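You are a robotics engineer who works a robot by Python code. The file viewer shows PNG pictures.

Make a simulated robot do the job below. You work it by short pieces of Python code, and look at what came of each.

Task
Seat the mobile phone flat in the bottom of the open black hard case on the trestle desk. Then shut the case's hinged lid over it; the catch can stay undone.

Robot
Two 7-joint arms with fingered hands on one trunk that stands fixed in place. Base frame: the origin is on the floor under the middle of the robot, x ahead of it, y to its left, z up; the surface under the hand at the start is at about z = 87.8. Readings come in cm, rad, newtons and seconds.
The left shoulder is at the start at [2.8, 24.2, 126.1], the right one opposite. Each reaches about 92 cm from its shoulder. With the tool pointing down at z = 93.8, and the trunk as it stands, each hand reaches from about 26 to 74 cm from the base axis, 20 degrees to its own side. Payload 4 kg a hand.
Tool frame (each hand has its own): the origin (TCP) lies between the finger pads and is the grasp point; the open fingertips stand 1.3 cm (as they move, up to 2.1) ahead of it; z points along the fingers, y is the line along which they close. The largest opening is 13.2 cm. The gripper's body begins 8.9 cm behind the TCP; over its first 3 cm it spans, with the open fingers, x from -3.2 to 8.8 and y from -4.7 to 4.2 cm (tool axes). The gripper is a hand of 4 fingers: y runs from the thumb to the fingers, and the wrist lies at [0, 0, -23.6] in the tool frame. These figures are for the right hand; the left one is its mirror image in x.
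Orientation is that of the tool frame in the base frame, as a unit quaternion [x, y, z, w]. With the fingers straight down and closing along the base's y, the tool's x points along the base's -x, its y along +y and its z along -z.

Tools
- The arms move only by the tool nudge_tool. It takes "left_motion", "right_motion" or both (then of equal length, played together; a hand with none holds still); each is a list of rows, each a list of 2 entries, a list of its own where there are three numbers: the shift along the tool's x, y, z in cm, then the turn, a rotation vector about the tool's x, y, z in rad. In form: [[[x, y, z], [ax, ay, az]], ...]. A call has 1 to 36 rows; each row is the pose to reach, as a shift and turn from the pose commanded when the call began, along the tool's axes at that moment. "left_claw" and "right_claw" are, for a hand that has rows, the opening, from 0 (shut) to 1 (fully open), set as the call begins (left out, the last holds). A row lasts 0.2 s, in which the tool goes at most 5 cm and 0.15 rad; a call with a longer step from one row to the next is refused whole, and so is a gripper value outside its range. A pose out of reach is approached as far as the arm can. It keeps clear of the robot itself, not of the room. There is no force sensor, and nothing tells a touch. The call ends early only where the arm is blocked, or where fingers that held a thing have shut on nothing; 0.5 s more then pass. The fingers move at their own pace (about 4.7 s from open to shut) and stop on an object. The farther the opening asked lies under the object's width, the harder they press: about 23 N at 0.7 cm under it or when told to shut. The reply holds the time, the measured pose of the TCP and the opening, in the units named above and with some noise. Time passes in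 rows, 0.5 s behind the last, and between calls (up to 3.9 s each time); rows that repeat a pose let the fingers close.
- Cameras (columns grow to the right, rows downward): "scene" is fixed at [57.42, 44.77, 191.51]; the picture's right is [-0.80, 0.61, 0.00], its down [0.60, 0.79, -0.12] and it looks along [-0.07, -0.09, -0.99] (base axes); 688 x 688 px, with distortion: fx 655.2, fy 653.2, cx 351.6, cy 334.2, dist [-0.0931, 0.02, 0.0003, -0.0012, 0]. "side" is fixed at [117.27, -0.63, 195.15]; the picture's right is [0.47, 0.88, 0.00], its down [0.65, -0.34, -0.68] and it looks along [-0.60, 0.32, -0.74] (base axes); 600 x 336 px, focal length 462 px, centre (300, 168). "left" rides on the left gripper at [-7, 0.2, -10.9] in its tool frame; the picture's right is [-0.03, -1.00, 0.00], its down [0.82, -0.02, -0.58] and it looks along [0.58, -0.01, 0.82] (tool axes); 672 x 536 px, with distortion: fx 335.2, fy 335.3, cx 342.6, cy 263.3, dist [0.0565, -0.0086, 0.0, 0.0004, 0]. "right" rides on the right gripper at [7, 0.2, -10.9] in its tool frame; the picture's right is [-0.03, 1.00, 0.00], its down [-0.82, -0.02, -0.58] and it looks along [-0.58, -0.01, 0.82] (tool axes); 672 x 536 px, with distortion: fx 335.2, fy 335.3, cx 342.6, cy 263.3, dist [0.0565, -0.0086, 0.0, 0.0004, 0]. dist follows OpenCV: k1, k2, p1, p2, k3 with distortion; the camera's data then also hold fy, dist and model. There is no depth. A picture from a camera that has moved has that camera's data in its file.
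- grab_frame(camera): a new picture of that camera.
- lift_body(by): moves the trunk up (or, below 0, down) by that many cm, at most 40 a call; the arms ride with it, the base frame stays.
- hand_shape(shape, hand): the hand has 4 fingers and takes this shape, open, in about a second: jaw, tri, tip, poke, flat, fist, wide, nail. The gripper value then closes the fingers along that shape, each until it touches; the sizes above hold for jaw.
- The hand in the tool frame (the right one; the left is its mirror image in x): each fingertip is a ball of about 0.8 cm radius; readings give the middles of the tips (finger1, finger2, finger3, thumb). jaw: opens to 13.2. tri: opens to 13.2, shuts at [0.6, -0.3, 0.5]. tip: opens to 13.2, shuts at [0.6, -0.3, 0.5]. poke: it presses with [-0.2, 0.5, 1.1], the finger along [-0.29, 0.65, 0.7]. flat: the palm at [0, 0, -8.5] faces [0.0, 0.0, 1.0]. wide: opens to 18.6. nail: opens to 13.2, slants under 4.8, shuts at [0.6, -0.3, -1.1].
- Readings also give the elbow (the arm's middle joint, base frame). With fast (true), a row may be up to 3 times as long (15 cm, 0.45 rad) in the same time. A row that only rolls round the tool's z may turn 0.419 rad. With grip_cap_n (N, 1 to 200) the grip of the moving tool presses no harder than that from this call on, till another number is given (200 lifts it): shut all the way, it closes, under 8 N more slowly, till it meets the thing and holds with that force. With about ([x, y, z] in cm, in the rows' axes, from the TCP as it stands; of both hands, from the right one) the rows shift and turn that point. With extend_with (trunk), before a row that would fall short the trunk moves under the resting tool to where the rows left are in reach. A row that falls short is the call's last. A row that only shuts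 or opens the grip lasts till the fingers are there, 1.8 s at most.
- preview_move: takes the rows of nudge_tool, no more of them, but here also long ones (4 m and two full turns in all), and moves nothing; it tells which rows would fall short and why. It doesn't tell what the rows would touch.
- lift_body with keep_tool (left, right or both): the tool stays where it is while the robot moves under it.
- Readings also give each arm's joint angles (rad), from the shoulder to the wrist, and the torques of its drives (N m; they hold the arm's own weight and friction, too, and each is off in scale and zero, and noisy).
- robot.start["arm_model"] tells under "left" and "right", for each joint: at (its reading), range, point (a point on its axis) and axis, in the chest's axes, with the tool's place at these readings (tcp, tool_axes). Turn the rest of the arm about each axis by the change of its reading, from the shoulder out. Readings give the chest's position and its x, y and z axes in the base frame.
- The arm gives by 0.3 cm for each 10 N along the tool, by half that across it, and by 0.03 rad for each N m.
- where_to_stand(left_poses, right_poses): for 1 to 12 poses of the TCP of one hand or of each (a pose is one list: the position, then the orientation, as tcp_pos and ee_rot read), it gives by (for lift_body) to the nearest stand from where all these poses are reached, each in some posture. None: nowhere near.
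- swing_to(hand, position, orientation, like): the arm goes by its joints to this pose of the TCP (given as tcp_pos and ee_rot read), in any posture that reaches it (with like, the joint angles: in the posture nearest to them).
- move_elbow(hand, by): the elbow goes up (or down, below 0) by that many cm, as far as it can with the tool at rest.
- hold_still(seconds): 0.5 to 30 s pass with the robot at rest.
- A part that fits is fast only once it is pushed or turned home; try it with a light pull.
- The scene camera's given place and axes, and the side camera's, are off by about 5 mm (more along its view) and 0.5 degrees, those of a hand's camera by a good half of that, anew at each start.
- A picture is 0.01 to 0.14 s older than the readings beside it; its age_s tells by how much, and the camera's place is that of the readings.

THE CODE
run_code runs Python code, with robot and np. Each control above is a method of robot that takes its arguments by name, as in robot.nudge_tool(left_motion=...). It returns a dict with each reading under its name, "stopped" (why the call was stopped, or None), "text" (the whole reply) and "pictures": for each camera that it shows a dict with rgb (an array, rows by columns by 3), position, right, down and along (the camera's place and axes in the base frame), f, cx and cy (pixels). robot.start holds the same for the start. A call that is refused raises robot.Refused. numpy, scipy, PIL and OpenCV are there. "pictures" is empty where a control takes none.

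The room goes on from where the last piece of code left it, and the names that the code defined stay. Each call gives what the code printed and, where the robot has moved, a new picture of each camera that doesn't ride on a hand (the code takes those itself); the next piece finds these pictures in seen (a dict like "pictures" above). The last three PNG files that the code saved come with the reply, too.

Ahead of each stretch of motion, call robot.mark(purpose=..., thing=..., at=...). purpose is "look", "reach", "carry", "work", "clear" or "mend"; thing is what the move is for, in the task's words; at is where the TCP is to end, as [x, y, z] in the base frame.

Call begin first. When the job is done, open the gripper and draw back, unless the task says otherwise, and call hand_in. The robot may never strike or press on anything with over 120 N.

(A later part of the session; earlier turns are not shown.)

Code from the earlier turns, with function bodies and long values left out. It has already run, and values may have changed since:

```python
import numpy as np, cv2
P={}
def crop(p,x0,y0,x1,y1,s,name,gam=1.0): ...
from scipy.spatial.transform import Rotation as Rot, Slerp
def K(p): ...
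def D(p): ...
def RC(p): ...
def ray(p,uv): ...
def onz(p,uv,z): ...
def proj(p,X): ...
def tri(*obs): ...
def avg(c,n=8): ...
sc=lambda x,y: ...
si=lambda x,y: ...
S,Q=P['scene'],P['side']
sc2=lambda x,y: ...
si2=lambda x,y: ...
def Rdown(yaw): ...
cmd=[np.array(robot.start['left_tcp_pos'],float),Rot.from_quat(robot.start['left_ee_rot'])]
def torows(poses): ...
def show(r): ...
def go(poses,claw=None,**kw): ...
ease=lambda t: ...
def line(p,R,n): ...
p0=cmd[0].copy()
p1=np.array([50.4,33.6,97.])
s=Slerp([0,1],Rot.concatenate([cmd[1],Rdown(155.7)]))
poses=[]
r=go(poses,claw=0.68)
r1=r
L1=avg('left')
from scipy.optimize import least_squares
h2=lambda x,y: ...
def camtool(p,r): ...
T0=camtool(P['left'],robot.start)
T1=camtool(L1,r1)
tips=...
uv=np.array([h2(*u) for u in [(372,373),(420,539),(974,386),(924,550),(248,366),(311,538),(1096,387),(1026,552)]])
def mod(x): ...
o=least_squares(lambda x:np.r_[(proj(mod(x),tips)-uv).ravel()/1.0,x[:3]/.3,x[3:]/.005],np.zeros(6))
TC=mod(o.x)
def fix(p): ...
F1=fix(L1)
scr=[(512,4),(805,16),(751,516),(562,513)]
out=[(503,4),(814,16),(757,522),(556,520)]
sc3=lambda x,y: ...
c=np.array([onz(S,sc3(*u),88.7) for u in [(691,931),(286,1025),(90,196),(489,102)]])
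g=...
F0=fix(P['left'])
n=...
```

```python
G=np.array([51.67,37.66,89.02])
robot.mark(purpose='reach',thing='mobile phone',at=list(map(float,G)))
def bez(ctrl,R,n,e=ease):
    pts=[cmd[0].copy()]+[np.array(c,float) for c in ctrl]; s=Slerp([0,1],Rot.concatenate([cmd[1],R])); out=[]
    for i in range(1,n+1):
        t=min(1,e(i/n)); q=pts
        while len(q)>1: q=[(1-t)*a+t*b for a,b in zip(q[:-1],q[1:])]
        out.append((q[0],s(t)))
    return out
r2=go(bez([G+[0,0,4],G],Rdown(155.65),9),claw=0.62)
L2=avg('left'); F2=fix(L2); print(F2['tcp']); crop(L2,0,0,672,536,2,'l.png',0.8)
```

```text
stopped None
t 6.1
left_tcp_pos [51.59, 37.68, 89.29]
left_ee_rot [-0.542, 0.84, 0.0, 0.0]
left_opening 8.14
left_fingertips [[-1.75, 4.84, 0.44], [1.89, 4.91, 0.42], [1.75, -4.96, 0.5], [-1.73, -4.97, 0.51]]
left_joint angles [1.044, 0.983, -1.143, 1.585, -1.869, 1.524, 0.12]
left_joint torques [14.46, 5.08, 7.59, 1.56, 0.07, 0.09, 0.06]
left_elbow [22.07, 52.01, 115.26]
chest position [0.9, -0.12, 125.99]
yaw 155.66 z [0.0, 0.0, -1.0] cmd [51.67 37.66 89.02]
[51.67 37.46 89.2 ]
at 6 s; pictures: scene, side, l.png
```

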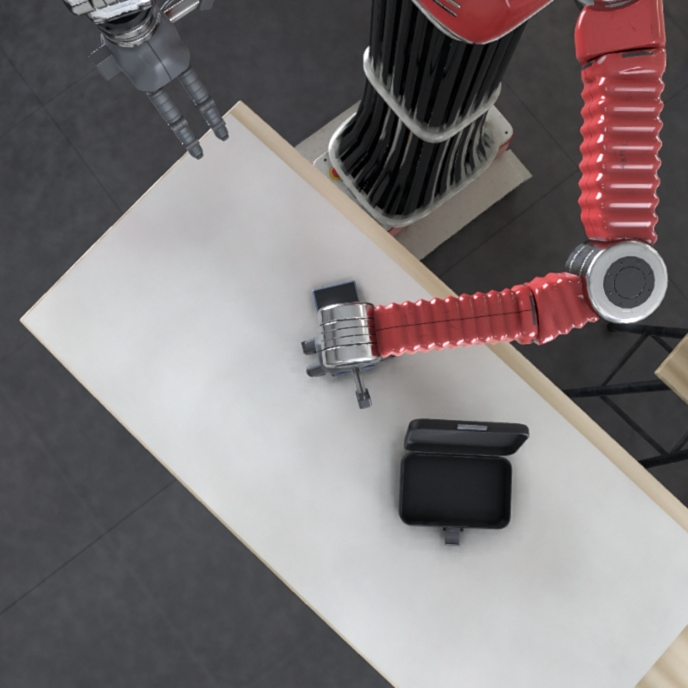

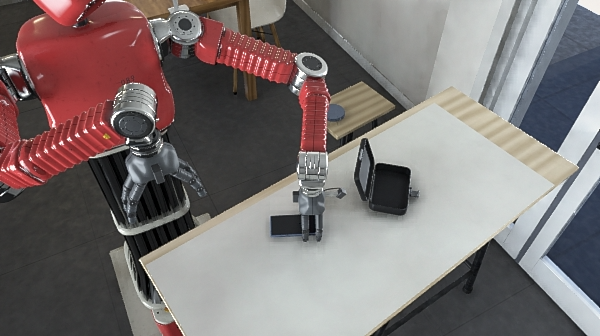

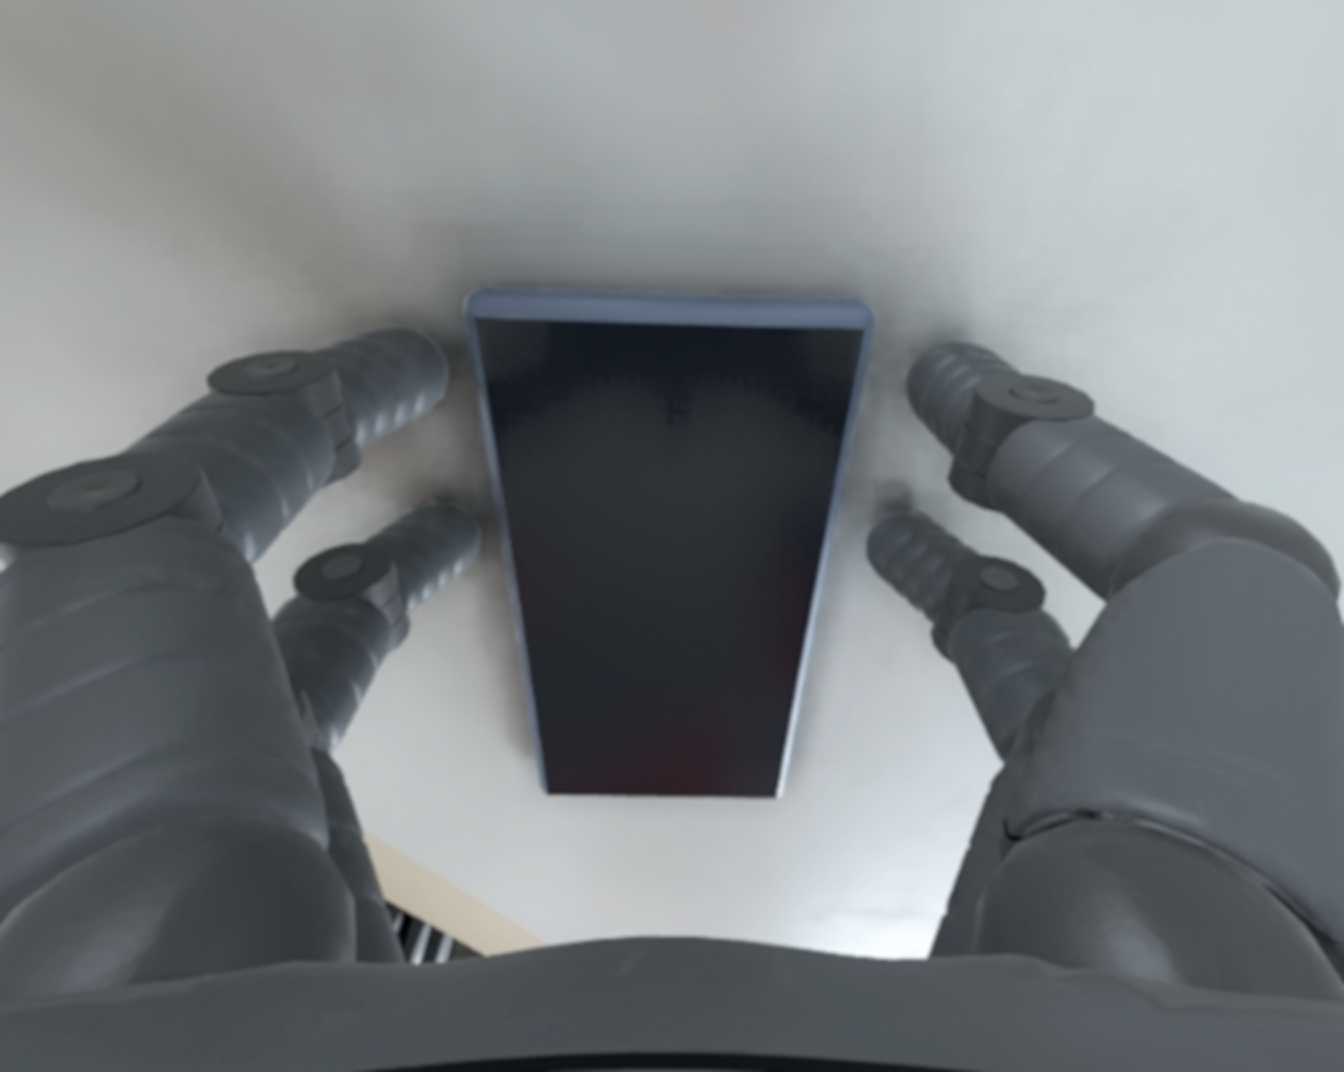

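```python
scr2=[(475,317),(865,330),(777,796),(548,792)]
for a,b in zip(scr,scr2):
    X,e=tri((F1,h2(*a)),(F2,h2(*b))); print(X,e,F2['R'].T@(X-F2['tcp']))
for z in [.3,.5,.7]:
    c=np.array([onz(TC,h2(*u),z) for u in scr2]);print(z,c[:,:2].ravel(),[round(float(np.linalg.norm(c[i]-c[i-1])),2) for i in range(4)])
crop(L2,170,120,510,300,4,'l.png',0.7)
```

```text
[49.86 41.47 88.94] [0.01, 0.01] [-2.92  3.29  0.25]
[55.72 38.8  88.96] [0.03, 0.03] [-2.89 -3.15  0.24]
[50.15 26.43 88.72] [0.04, 0.04] [10.69 -3.14  0.5 ]
[44.13 29.02 88.62] [0.01, 0.01] [10.79  3.41  0.59]
0.3 [-2.9   3.32 -2.86 -3.13 10.39 -3.04 10.35  3.34] [13.25, 6.45, 13.25, 6.38]
0.5 [-2.84  3.38 -2.79 -3.19 10.7  -3.09 10.65  3.4 ] [13.49, 6.57, 13.49, 6.49]
0.7 [-2.77  3.44 -2.72 -3.25 11.01 -3.15 10.96  3.46] [13.73, 6.69, 13.73, 6.61]
at 6 s; pictures: l.png
```

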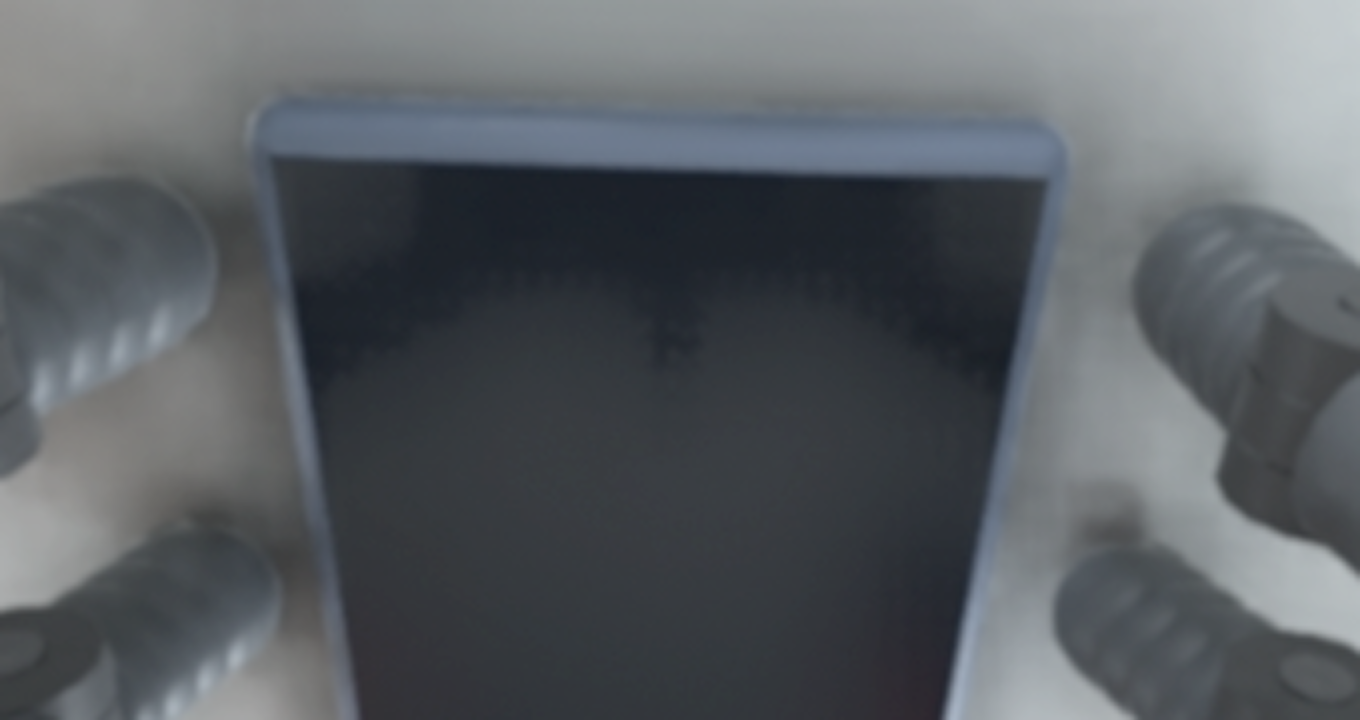

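```python
G2=G+np.array([-0.08,0.04,-0.27]); Rg=Rdown(155.65)
robot.mark(purpose='reach',thing='mobile phone',at=list(map(float,G2)))
r3=go([(G2,Rg)]*6,claw=0.45)
L3=avg('left'); F3=fix(L3); print(F3['tcp']); crop(L3,0,0,672,536,2,'l.png',0.8)
```

```text
stopped None
t 7.8
left_tcp_pos [51.38, 37.74, 89.26]
left_ee_rot [-0.543, 0.839, 0.0, -0.002]
left_opening 6.47
left_fingertips [[-1.81, 4.19, 0.47], [1.81, 4.27, 0.49], [1.8, -4.07, 0.54], [-1.77, -4.0, 0.43]]
left_joint angles [1.042, 0.983, -1.143, 1.585, -1.868, 1.524, 0.12]
left_joint torques [12.86, 5.07, 6.63, 1.28, -0.13, -0.12, -0.03]
left_elbow [22.07, 52.01, 115.26]
chest position [0.86, -0.14, 125.99]
yaw 155.82 z [-0.0034, -0.0022, -1.0] cmd [51.59 37.7  88.75]
[51.71 37.53 89.12]
at 8 s; pictures: scene, side, l.png
```

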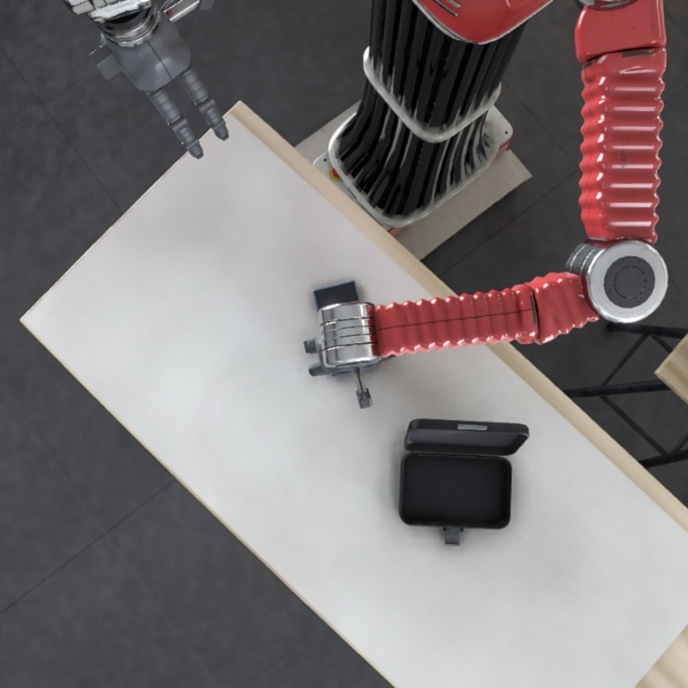

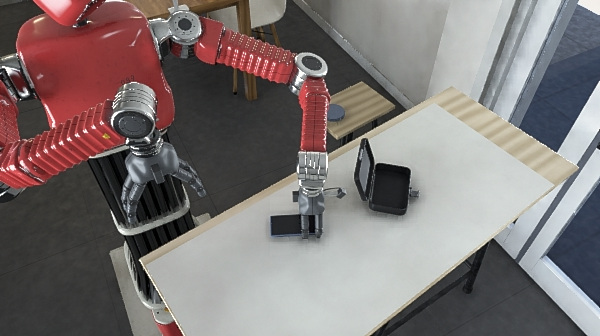

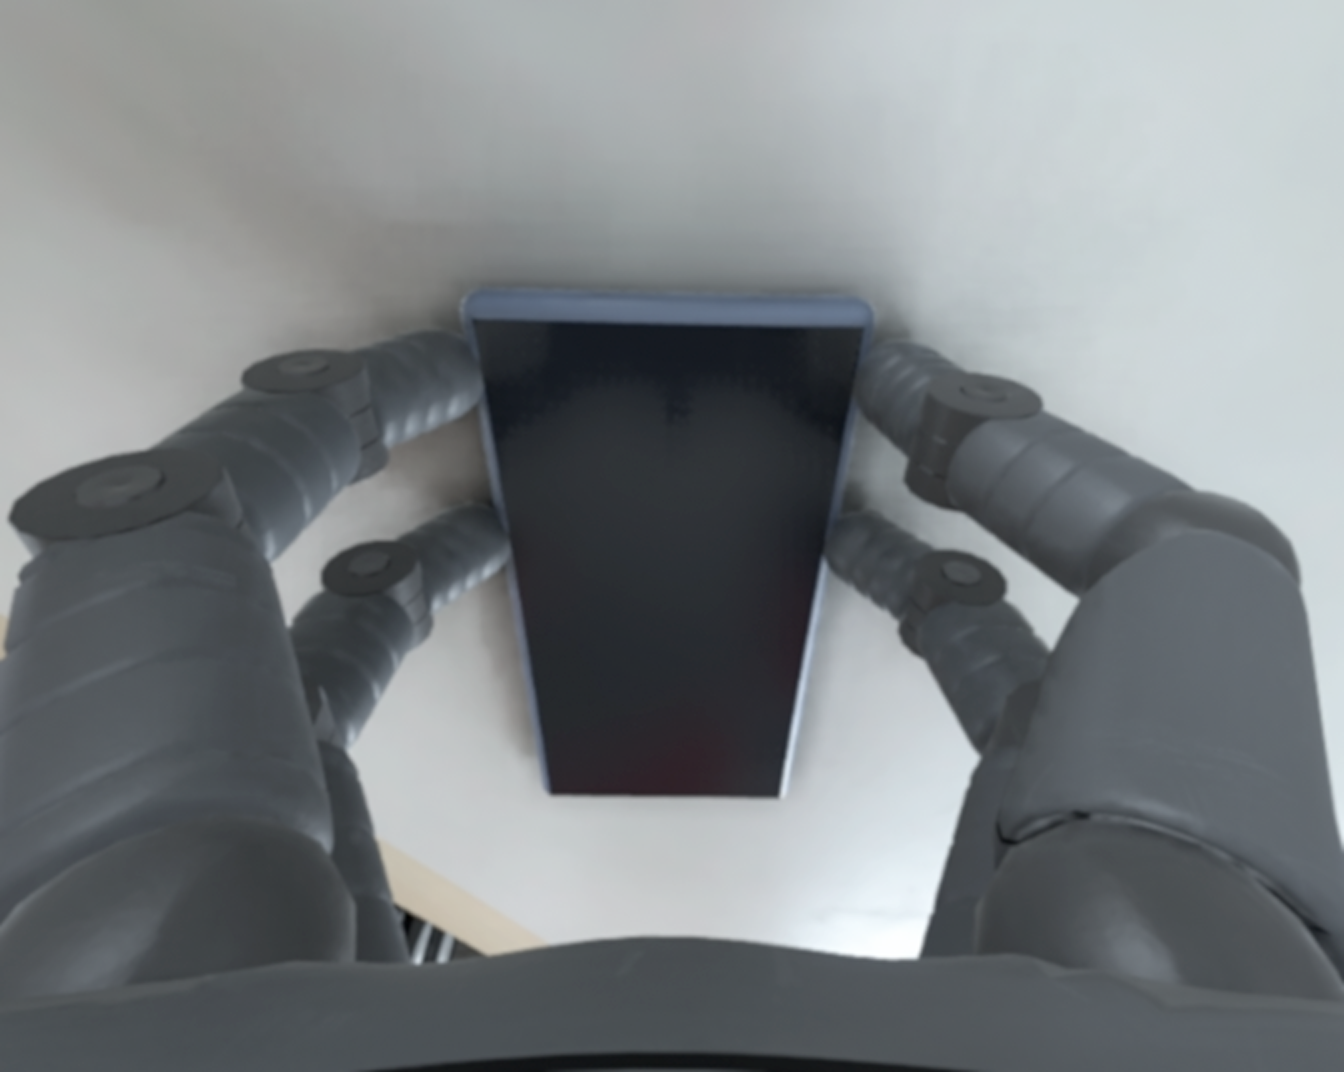

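```python
robot.mark(purpose='carry',thing='mobile phone',at=[48.8,66.8,91.9])
r4=go(line(G2+[0,0,2.6],Rg,5))
L4=avg('left'); F4=fix(L4); print(F4['tcp']); crop(L4,0,0,672,536,2,'l.png',0.8)
```

```text
stopped None
t 9.1
left_tcp_pos [51.43, 37.74, 91.56]
left_ee_rot [-0.543, 0.84, -0.001, 0.0]
left_opening 6.49
left_fingertips [[-1.81, 4.19, 0.47], [1.81, 4.27, 0.49], [1.8, -4.07, 0.54], [-1.87, -4.02, 0.47]]
left_joint angles [1.073, 0.998, -1.126, 1.616, -1.848, 1.569, 0.133]
left_joint torques [15.38, 4.93, 8.92, 1.77, 0.09, 0.11, 0.0]
left_elbow [22.22, 52.43, 116.18]
chest position [0.92, -0.1, 125.99]
yaw 155.76 z [0.0011, -0.0017, -1.0] cmd [51.59 37.7  91.35]
[51.73 37.5  91.63]
at 9 s; pictures: scene, side, l.png
```

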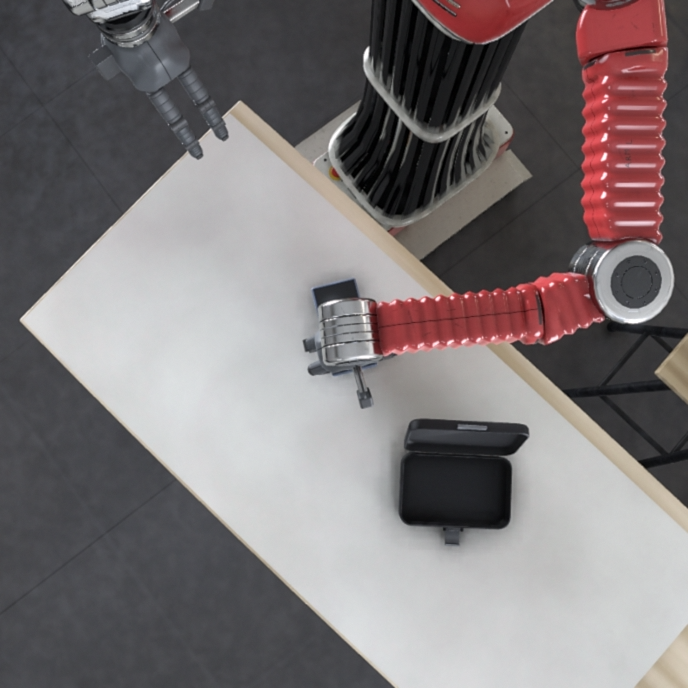

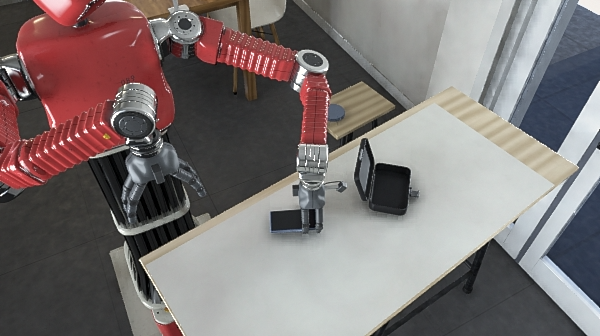

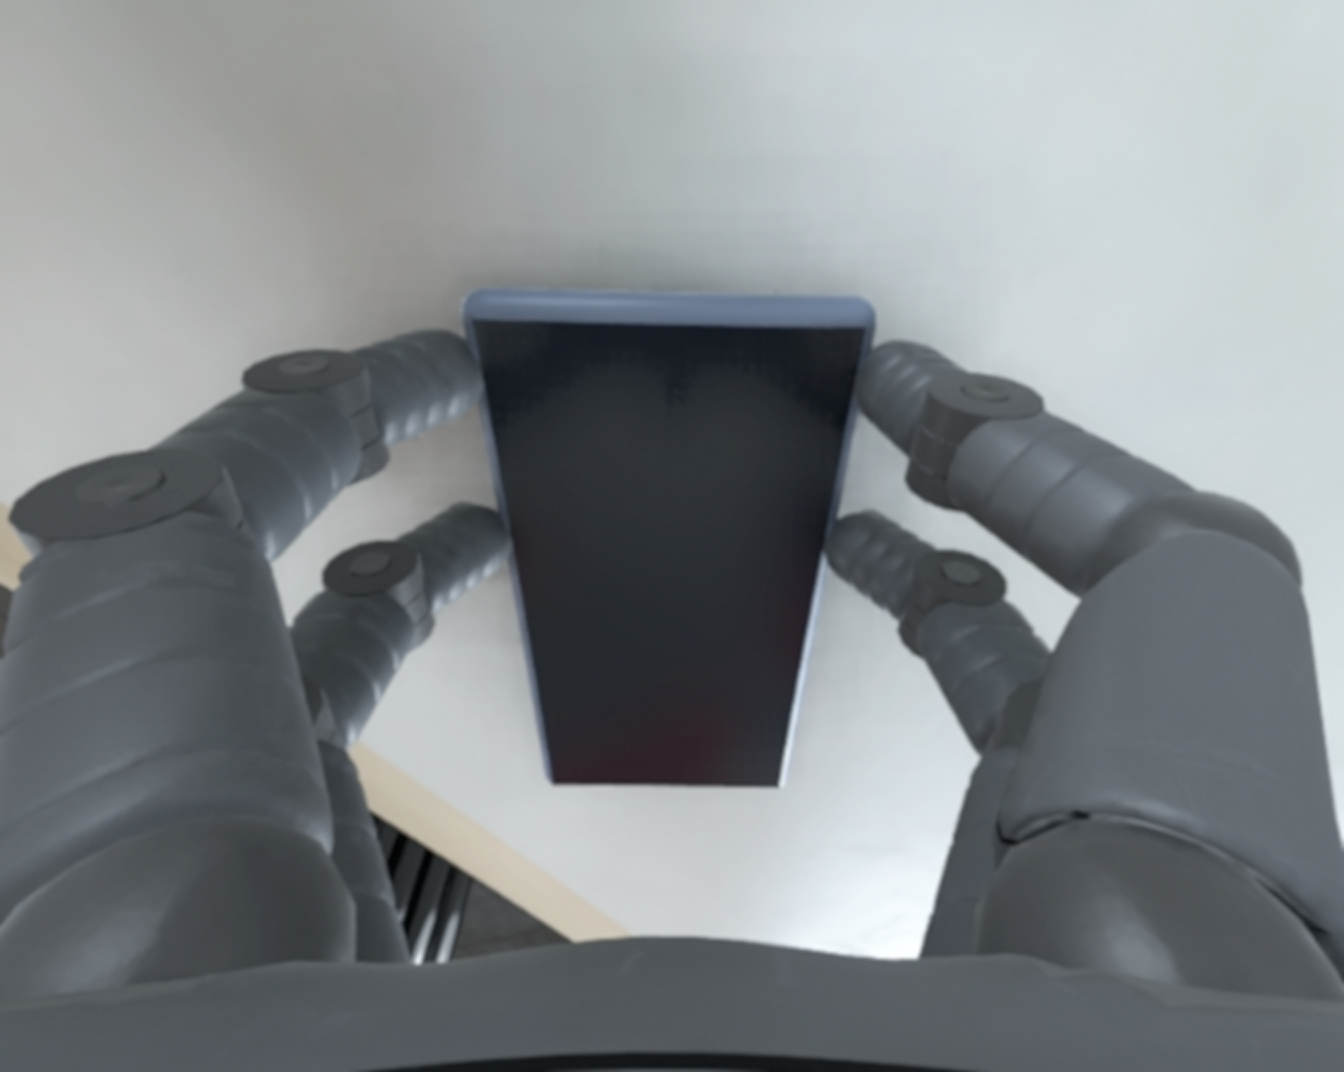

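```python
def edge(p,col=333,r0=370,r1=415):
    v=p['rgb'][r0:r1,col-15:col+15].astype(float).mean((1,2)); m=(v[:3].mean()+v[-3:].mean())/2
    i=np.argmax(v>m); return r0+i-1+(m-v[i-1])/(v[i]-v[i-1])
L5=avg('left'); print(edge(L2),edge(L3),edge(L4),edge(L5))
# case frame (scene estimate corrected by the offset found on the phone)
C=np.array([51.7,64.3,0]); yawC=229.8
a=np.radians(yawC); ey=np.array([np.cos(a),np.sin(a),0]); ex=np.array([-np.sin(a),np.cos(a),0]); ez=np.array([0,0,1.])
def Rc(pitch,yaw=None): return Rdown(yaw or yawC)*Rot.from_rotvec([0,-np.radians(pitch),0])
print(Rc(11).as_matrix(),ex)
A=C-3.8*ex+ez*98.5
def carry(n=30):
    ps=bez([cmd[0]+[0,0,16],[52,46,116],A-1.5*ey+[0,0,19],A-ey+[0,0,9],A],Rc(11),n)
    return ps
ps=carry()
# clearance of the phone and tips from the lid
hinge=C+5.6*ey+ez*91.1
lid=np.array([hinge+ex*u+(np.sin(.35)*ey+np.cos(.35)*ez)*v+(np.cos(.35)*ey-np.sin(.35)*ez)*w for u in np.linspace(-8.4,8.4,18) for v in np.linspace(0,11.5,12) for w in (0,1.8)])
ph=np.array([[x,y,1.6] for x in np.linspace(-3.3,11.2,15) for y in np.linspace(-3.5,3.5,8)]+[[x,y,1.3] for x in(-2.6,2.6) for y in (-5.5,5.5)])
for p,R in ps:
    W=p+R.apply(ph); print(p,round(np.linalg.norm(W[:,None]-lid[None],axis=2).min(),1))
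print(robot.preview_move(left_motion=torows(ps+[(A-[0,0,7],Rc(11))]))['text'])
```

```text
397.91442991511815 398.02064859386877 392.368668388578 392.3675779272438
[[ 0.75 -0.65 -0.15]
 [-0.63 -0.76  0.12]
 [-0.19 -0.   -0.98]] [ 0.76 -0.65  0.  ]
[51.59 37.7  91.61] 11.3
[51.59 37.71 92.36] 11.1
[51.59 37.77 93.53] 10.7
[51.6  37.9  95.06] 10.2
[51.6  38.17 96.87] 9.4
[51.6  38.63 98.87] 8.5
[ 51.6   39.35 100.98] 7.3
[ 51.58  40.36 103.11] 6.3
[ 51.55  41.7  105.18] 5.6
[ 51.49  43.39 107.11] 5.6
[ 51.4   45.39 108.82] 6.2
[ 51.27  47.67 110.26] 7.0
[ 51.12  50.14 111.37] 7.9
[ 50.93  52.72 112.11] 8.4
[ 50.73  55.3  112.47] 8.5
[ 50.51  57.76 112.44] 8.2
[ 50.28  60.01 112.04] 7.6
[ 50.06  61.97 111.31] 6.5
[ 49.86  63.6  110.27] 5.4
[ 49.67  64.86 109.02] 4.4
[ 49.5   65.77 107.6 ] 3.8
[ 49.36  66.38 106.1 ] 3.8
[ 49.23  66.73 104.6 ] 3.9
[ 49.12  66.89 103.16] 3.7
[ 49.03  66.93 101.84] 3.3
[ 48.95  66.91 100.7 ] 2.9
[48.89 66.85 99.77] 2.5
[48.84 66.8  99.07] 2.3
[48.81 66.77 98.65] 2.1
[48.8  66.75 98.5 ] 2.0
every row is in reach
left fingertips at the last pose, as now bent (base frame): [[44.5, 64.8, 91.6], [47.2, 62.5, 90.9], [52.5, 68.8, 90.9], [49.8, 71.1, 91.6]]
at 9 s; pictures: scene, side
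```

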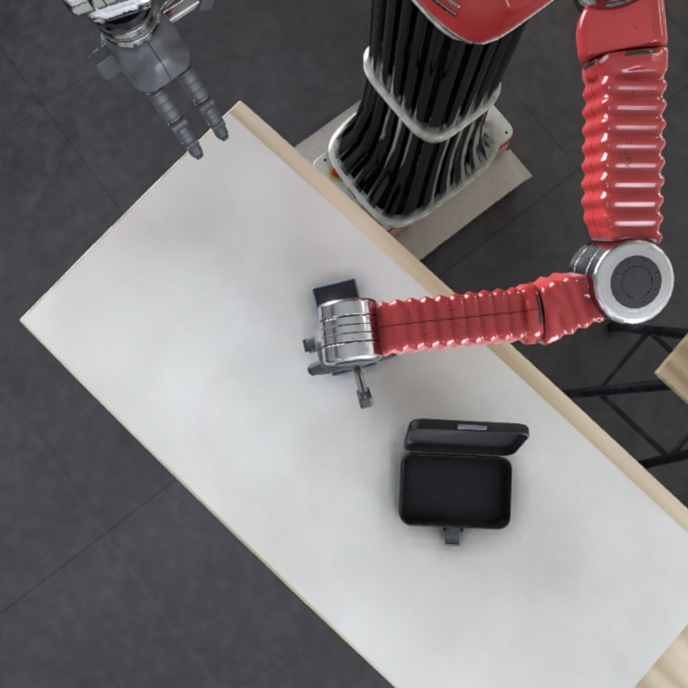

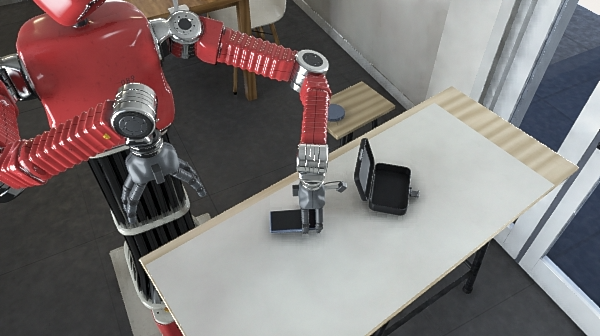

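```python
r=robot.hold_still(seconds=1.0); show(r)
L5=avg('left'); print(edge(L4),edge(L5))
```

```text
stopped None
t 10.1
left_tcp_pos [51.42, 37.73, 91.52]
left_ee_rot [-0.543, 0.84, 0.0, -0.001]
left_opening 6.49
left_fingertips [[-1.81, 4.19, 0.47], [1.81, 4.27, 0.49], [1.8, -4.07, 0.54], [-1.87, -4.02, 0.47]]
left_joint angles [1.073, 0.998, -1.127, 1.616, -1.848, 1.569, 0.133]
left_joint torques [15.16, 5.23, 8.94, 1.89, 0.02, 0.03, -0.01]
left_elbow [22.22, 52.43, 116.18]
chest position [0.92, -0.11, 125.99]
yaw 155.76 z [-0.0017, -0.0011, -1.0] cmd [51.59 37.7  91.35]
392.368668388578 392.2251399052949
at 10 s; pictures: scene, side
```

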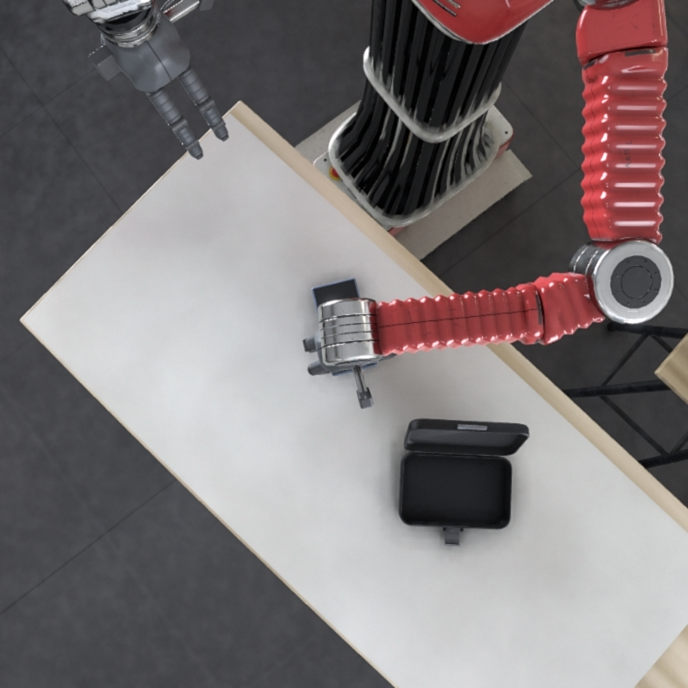

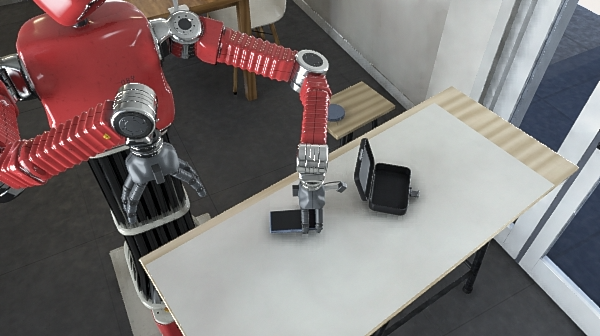

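```python
robot.mark(purpose='carry',thing='mobile phone',at=[48.8,66.8,91.9])
A=C-3.8*ex+ez*97
ps=bez([cmd[0]+[0,0,15],[52,46,113],A-1.5*ey+[0,0,19],A-ey+[0,0,9],A],Rc(10),28)
r6=go(ps)
L6=avg('left'); F6=fix(L6); print(F6['tcp']); crop(L6,0,0,672,536,2,'l.png',0.6)
```

```text
stopped None
t 16.2
left_tcp_pos [48.75, 66.96, 97.2]
left_ee_rot [0.935, -0.344, -0.084, -0.03]
left_opening 6.49
left_fingertips [[-1.81, 4.19, 0.47], [1.81, 4.27, 0.49], [1.8, -4.07, 0.54], [-1.87, -4.02, 0.47]]
left_joint angles [1.257, 1.112, -1.138, 0.948, -1.902, 1.686, 0.658]
left_joint torques [14.33, 6.18, 7.0, 1.49, -0.09, 0.08, 0.03]
left_elbow [20.45, 54.77, 120.94]
chest position [0.93, -0.1, 125.96]
yaw -130.39 z [-0.1364, 0.1138, -0.9841] cmd [48.8  66.75 97.  ]
[48.99 66.68 97.16]
at 16 s; pictures: scene, side, l.png
```

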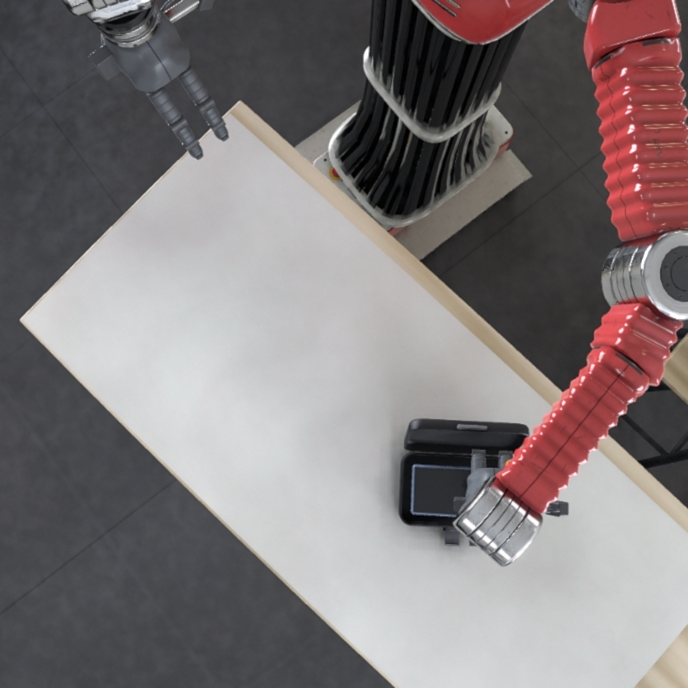

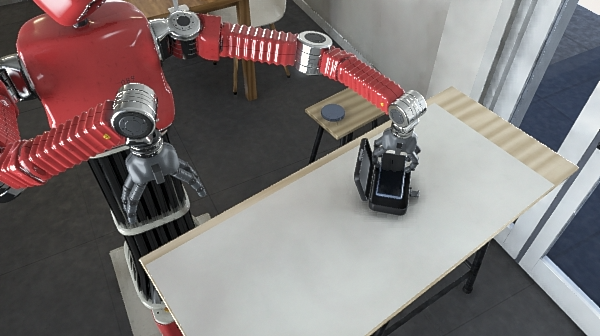

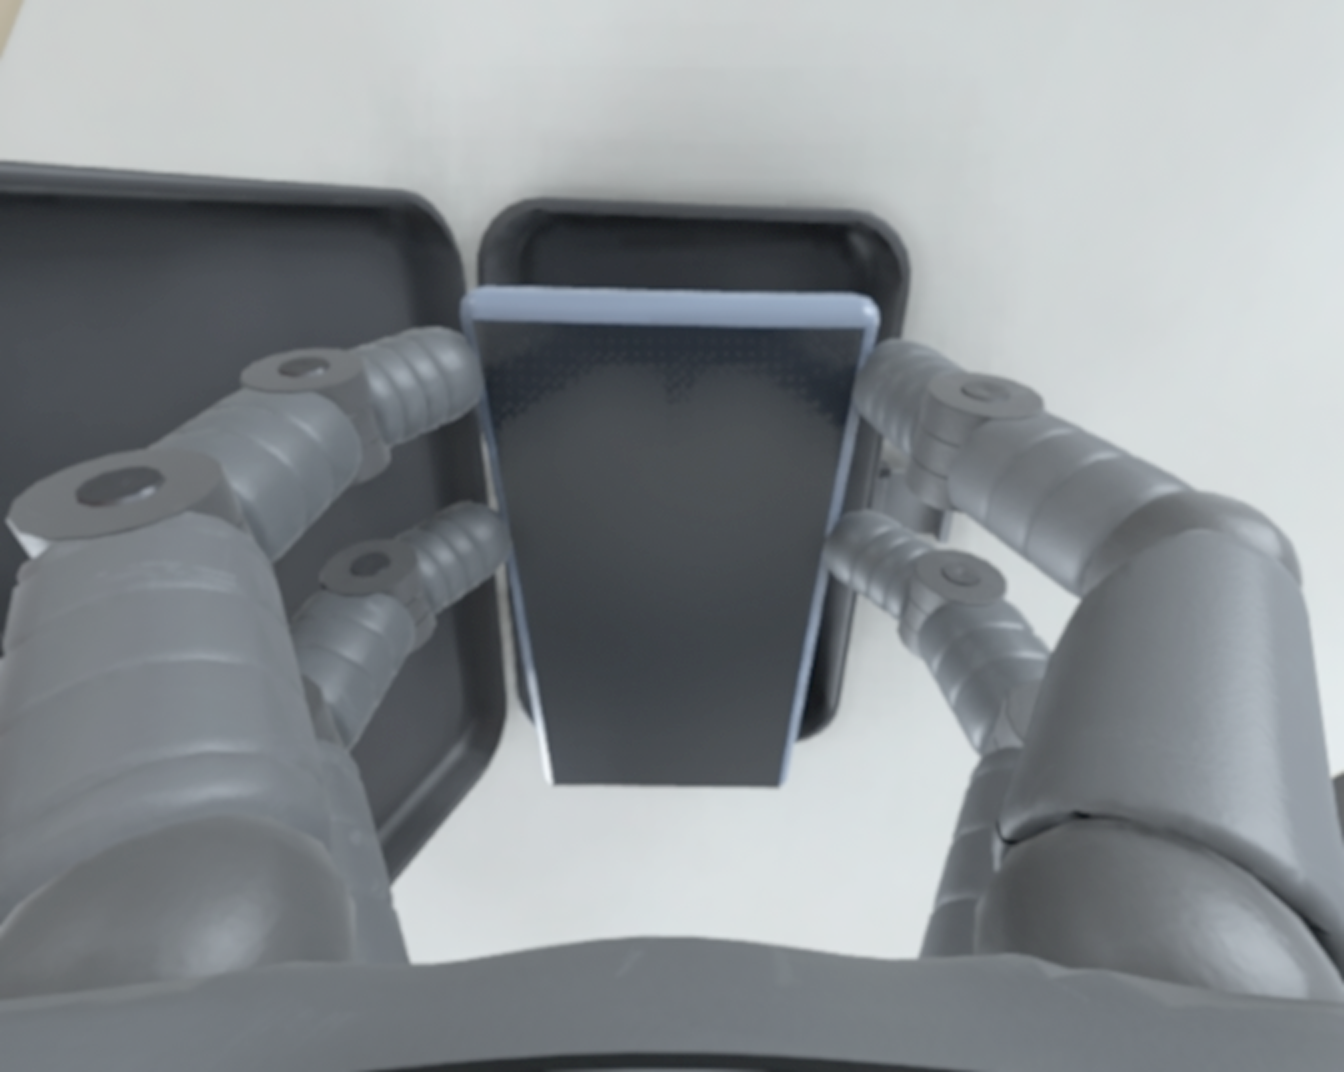

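```python
print(edge(L6))
cf=lambda X:np.array([(X-C)@ex,(X-C)@ey,X[2]])
pts={'near out L':(560,197),'near out R':(840,208),'near in L':(560,210),'near in R':(840,221),'hinge out1':(477,280),'hinge out2':(517,690),'front out1':(910,275),'front out2':(838,700),'front out3':(903,330),'far':(800,741),'lid rim1':(466,280),'lid rim2':(506,690)}
for z in [90.6,91.1,91.6]:
    print(z,{k:cf(onz(F6,h2(*u),z))[:2].round(2).tolist() for k,u in pts.items()})
print('tcp',cf(F6['tcp']),cf(np.array(r6['left_tcp_pos'])),cf(cmd[0]))
for t in r6['left_fingertips']: print(cf(F6['tcp']+F6['R']@np.array(t)))
for u,z in [((463,305),.6),((879,312),.6),((786,787),.95),((548,784),.95),((660,288),1.0)]:
    X=onz(TC,h2(*u),z); print(X,cf(F6['tcp']+F6['R']@X))
crop(L6,210,80,480,200,5,'l.png',0.5)
```

```text
392.8416423306911
90.6 {'near out L': [-8.38, 2.83], 'near out R': [-8.29, -3.99], 'near in L': [-8.1, 2.85], 'near in R': [-8.0, -4.03], 'hinge out1': [-6.45, 5.05], 'hinge out2': [6.59, 5.15], 'front out1': [-6.8, -5.96], 'front out2': [6.82, -5.77], 'front out3': [-5.45, -6.02], 'far': [8.65, -4.64], 'lid rim1': [-6.44, 5.33], 'lid rim2': [6.59, 5.52]}
91.1 {'near out L': [-8.38, 2.75], 'near out R': [-8.29, -3.89], 'near in L': [-8.1, 2.77], 'near in R': [-8.01, -3.93], 'hinge out1': [-6.49, 4.91], 'hinge out2': [6.19, 5.01], 'front out1': [-6.83, -5.8], 'front out2': [6.41, -5.61], 'front out3': [-5.53, -5.86], 'far': [8.19, -4.51], 'lid rim1': [-6.49, 5.18], 'lid rim2': [6.19, 5.37]}
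91.6 {'near out L': [-8.37, 2.67], 'near out R': [-8.28, -3.78], 'near in L': [-8.11, 2.68], 'near in R': [-8.02, -3.82], 'hinge out1': [-6.54, 4.77], 'hinge out2': [5.78, 4.86], 'front out1': [-6.87, -5.65], 'front out2': [6.0, -5.46], 'front out3': [-5.6, -5.7], 'far': [7.73, -4.39], 'lid rim1': [-6.53, 5.03], 'lid rim2': [5.79, 5.21]}
tcp [-3.61 -0.07 97.16] [-3.97 -0.13 97.2 ] [-3.8  0.  97. ]
[-5.49  4.11 97.02]
[-1.93  4.2  96.35]
[-1.92 -4.14 96.31]
[-5.52 -4.1  97.03]
[-3.    3.58  0.6 ] [-6.67  3.5  97.1 ]
[-3.06 -3.39  0.6 ] [-6.72 -3.47 97.11]
[10.94 -3.43  0.95] [ 7.   -3.47 94.28]
[10.95  3.5   0.95] [ 6.99  3.46 94.28]
[-3.26  0.3   1.  ] [-7.    0.22 96.75]
at 16 s; pictures: l.png
```

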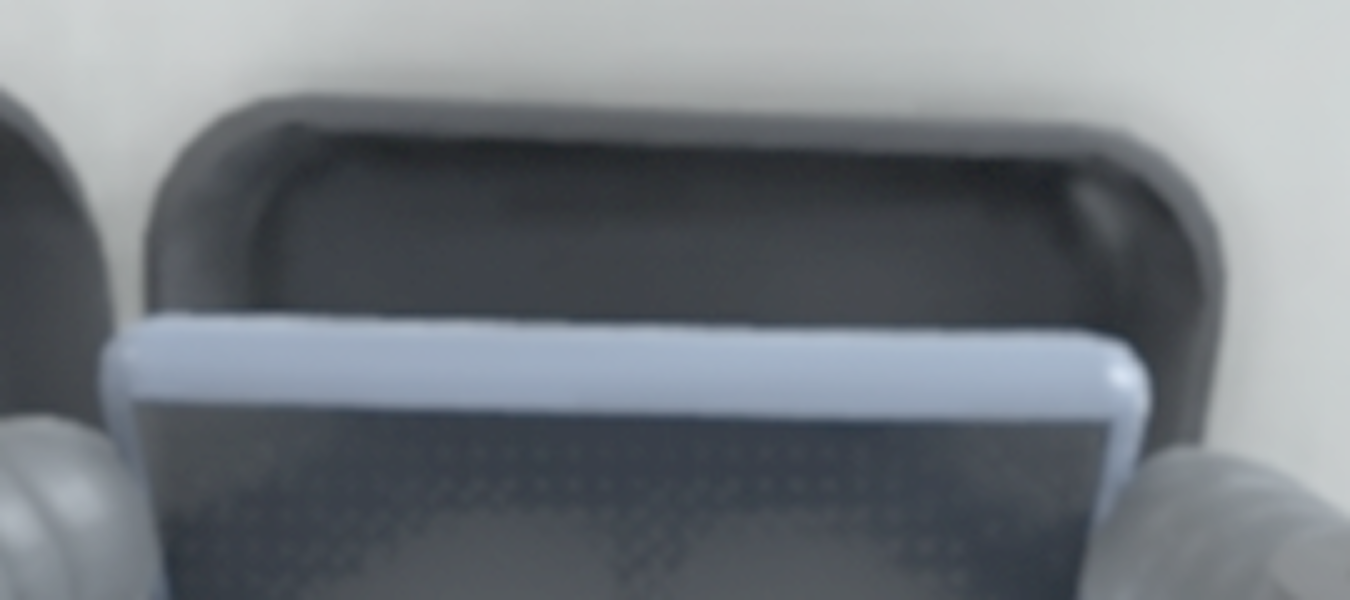

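```python
B=cmd[0]-0.40*ey+0.05*ex-5.0*ez
robot.mark(purpose='carry',thing='mobile phone',at=list(map(float,B)))
r7=go(bez([B+2.5*ez,B],Rc(10,229.2),9))
L7=avg('left'); F7=fix(L7); print(cf(F7['tcp']),edge(L7)); crop(L7,0,0,672,536,2,'l.png',0.6)
```

```text
stopped None
t 18.2
left_tcp_pos [49.04, 67.12, 92.26]
left_ee_rot [0.934, -0.348, -0.081, -0.028]
left_opening 6.49
left_fingertips [[-1.81, 4.19, 0.47], [1.81, 4.27, 0.49], [1.8, -4.07, 0.54], [-1.87, -4.02, 0.47]]
left_joint angles [1.182, 1.07, -1.147, 0.867, -1.894, 1.581, 0.625]
left_joint torques [14.5, 6.98, 6.48, 1.27, -0.15, 0.07, 0.04]
left_elbow [21.14, 53.76, 119.01]
chest position [0.93, -0.1, 125.96]
yaw -130.85 z [-0.1317, 0.1086, -0.9853] cmd [49.09 67.03 92.  ]
[-3.61 -0.53 92.13] 409.5134099616858
at 18 s; pictures: scene, side, l.png
```

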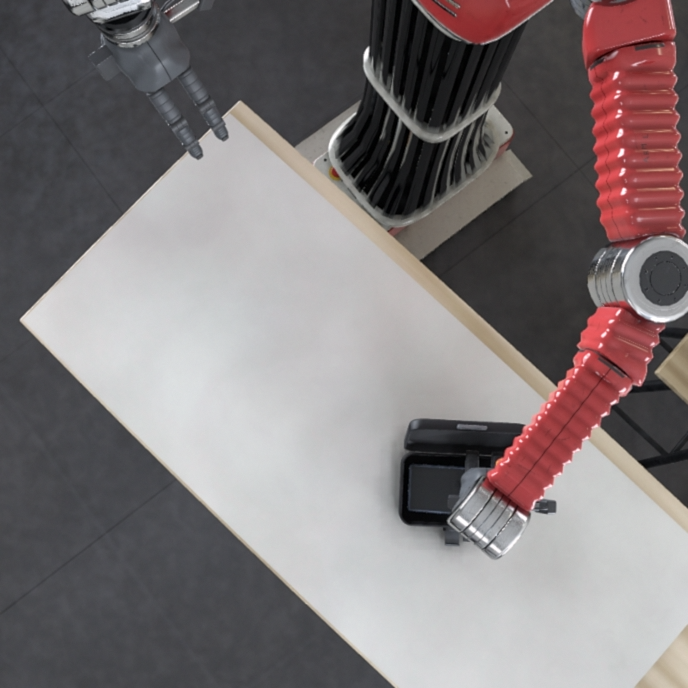

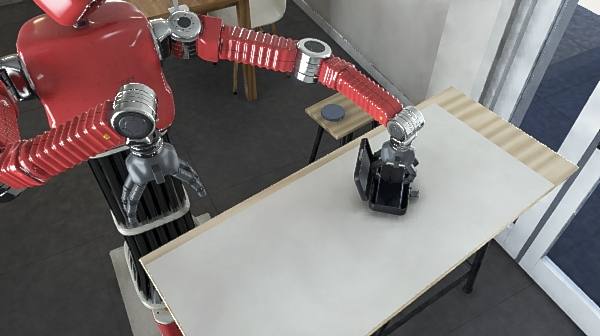

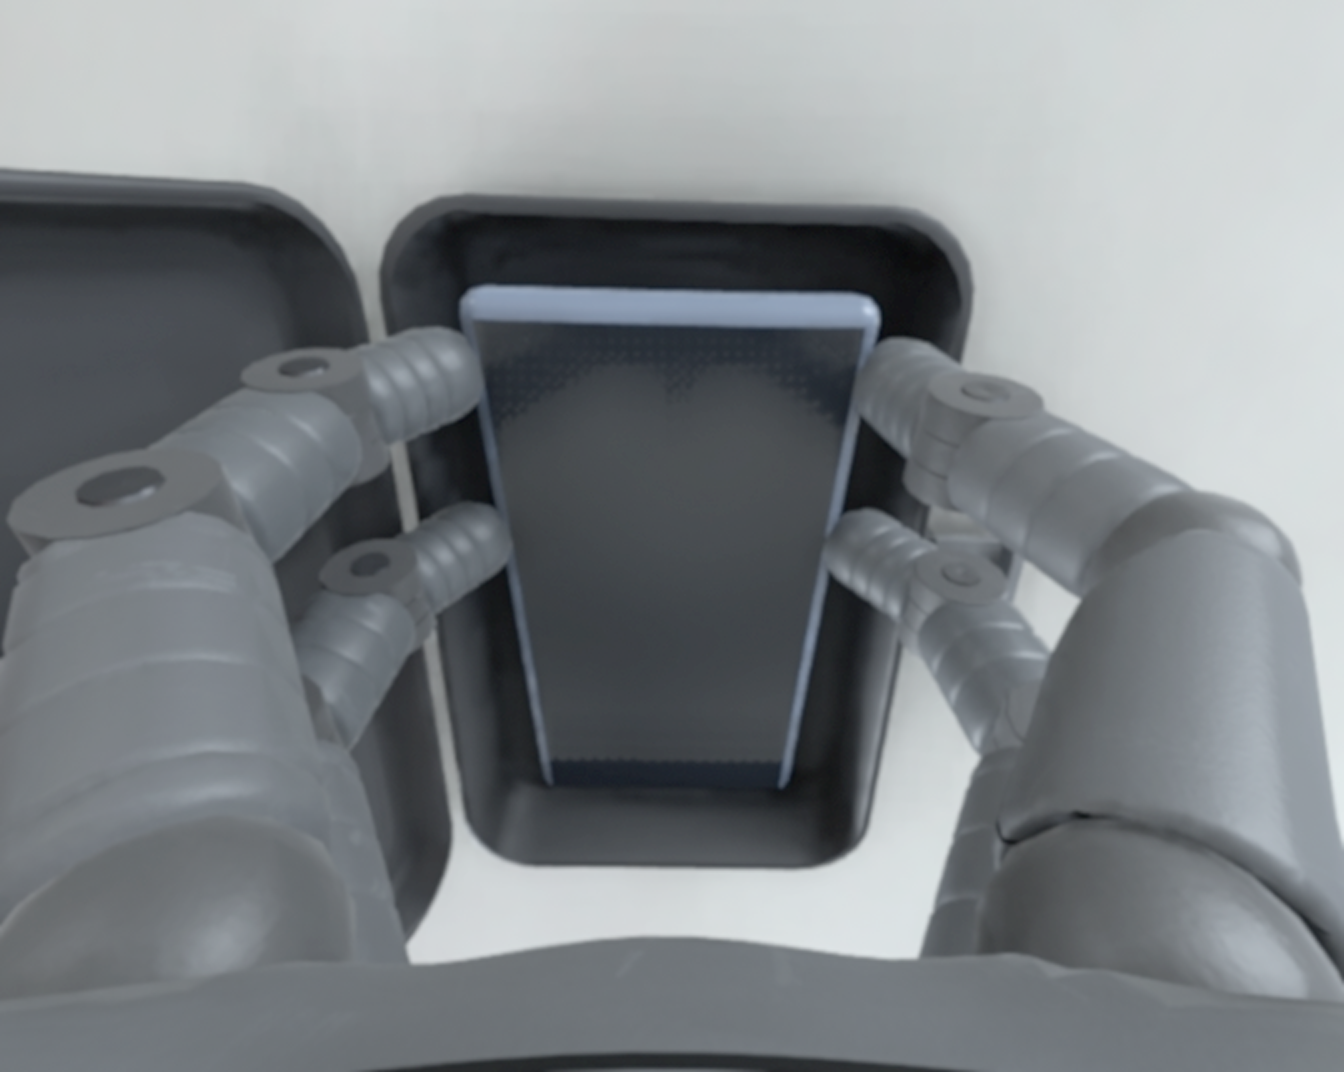

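```python
pts={'near out L':(480,195),'near out R':(880,206),'near in L':(480,211),'near in R':(880,224),'hinge out1':(379,280),'hinge out2':(463,800),'front out1':(973,290),'front out2':(871,810),'far':(670,866),'lid rim1':(362,300),'lid rim2':(450,810)}
for z in [90.6,90.9,91.1,91.4]:
    print(z,{k:cf(onz(F7,h2(*u),z))[:2].round(2).tolist() for k,u in pts.items()})
for t in r7['left_fingertips']: print(cf(F7['tcp']+F7['R']@np.array(t)))
for u,z in [((463,305),.6),((879,312),.6),((786,787),.95),((548,784),.95)]:
    X=onz(TC,h2(*u),z); print(X,cf(F7['tcp']+F7['R']@X))
for u,x in [((303,371),-2.65),((985,395),-2.3),((370,567),.95),((960,576),.95),((120,490),-2.8)]:
    oo,d=ray(TC,h2(*u)); print('joint',oo+d*(x-oo[0])/d[0])
crop(L7,170,230,500,450,4,'l.png',0.45)
```

```text
90.6 {'near out L': [-8.34, 2.91], 'near out R': [-8.27, -4.13], 'near in L': [-8.09, 2.94], 'near in R': [-7.98, -4.17], 'hinge out1': [-6.91, 4.93], 'hinge out2': [6.17, 5.06], 'front out1': [-6.88, -6.05], 'front out2': [6.45, -5.89], 'far': [8.69, -0.47], 'lid rim1': [-6.55, 5.31], 'lid rim2': [6.53, 5.44]}
90.9 {'near out L': [-8.34, 2.83], 'near out R': [-8.27, -4.05], 'near in L': [-8.1, 2.86], 'near in R': [-7.99, -4.09], 'hinge out1': [-6.94, 4.8], 'hinge out2': [5.85, 4.93], 'front out1': [-6.91, -5.93], 'front out2': [6.12, -5.78], 'far': [8.3, -0.48], 'lid rim1': [-6.59, 5.17], 'lid rim2': [6.2, 5.31]}
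91.1 {'near out L': [-8.34, 2.78], 'near out R': [-8.27, -4.0], 'near in L': [-8.1, 2.81], 'near in R': [-7.99, -4.04], 'hinge out1': [-6.96, 4.72], 'hinge out2': [5.63, 4.84], 'front out1': [-6.93, -5.85], 'front out2': [5.9, -5.7], 'far': [8.05, -0.48], 'lid rim1': [-6.62, 5.08], 'lid rim2': [5.98, 5.22]}
91.4 {'near out L': [-8.34, 2.7], 'near out R': [-8.27, -3.92], 'near in L': [-8.1, 2.73], 'near in R': [-8.0, -3.96], 'hinge out1': [-6.99, 4.59], 'hinge out2': [5.31, 4.72], 'front out1': [-6.96, -5.72], 'front out2': [5.56, -5.58], 'far': [7.67, -0.48], 'lid rim1': [-6.66, 4.95], 'lid rim2': [5.64, 5.08]}
[-5.52  3.64 91.99]
[-1.96  3.76 91.34]
[-1.88 -4.58 91.28]
[-5.48 -4.57 91.99]
[-3.    3.58  0.6 ] [-6.7   3.01 92.07]
[-3.06 -3.39  0.6 ] [-6.68 -3.96 92.07]
[10.94 -3.43  0.95] [ 7.04 -3.83 89.29]
[10.95  3.5   0.95] [ 6.97  3.1  89.3 ]
joint [-2.65  5.32 -1.53]
joint [-2.3  -4.82 -0.98]
joint [ 0.95  5.28 -1.51]
joint [ 0.95 -5.14 -1.45]
joint [-2.8   5.47 -4.96]
at 18 s; pictures: l.png
```

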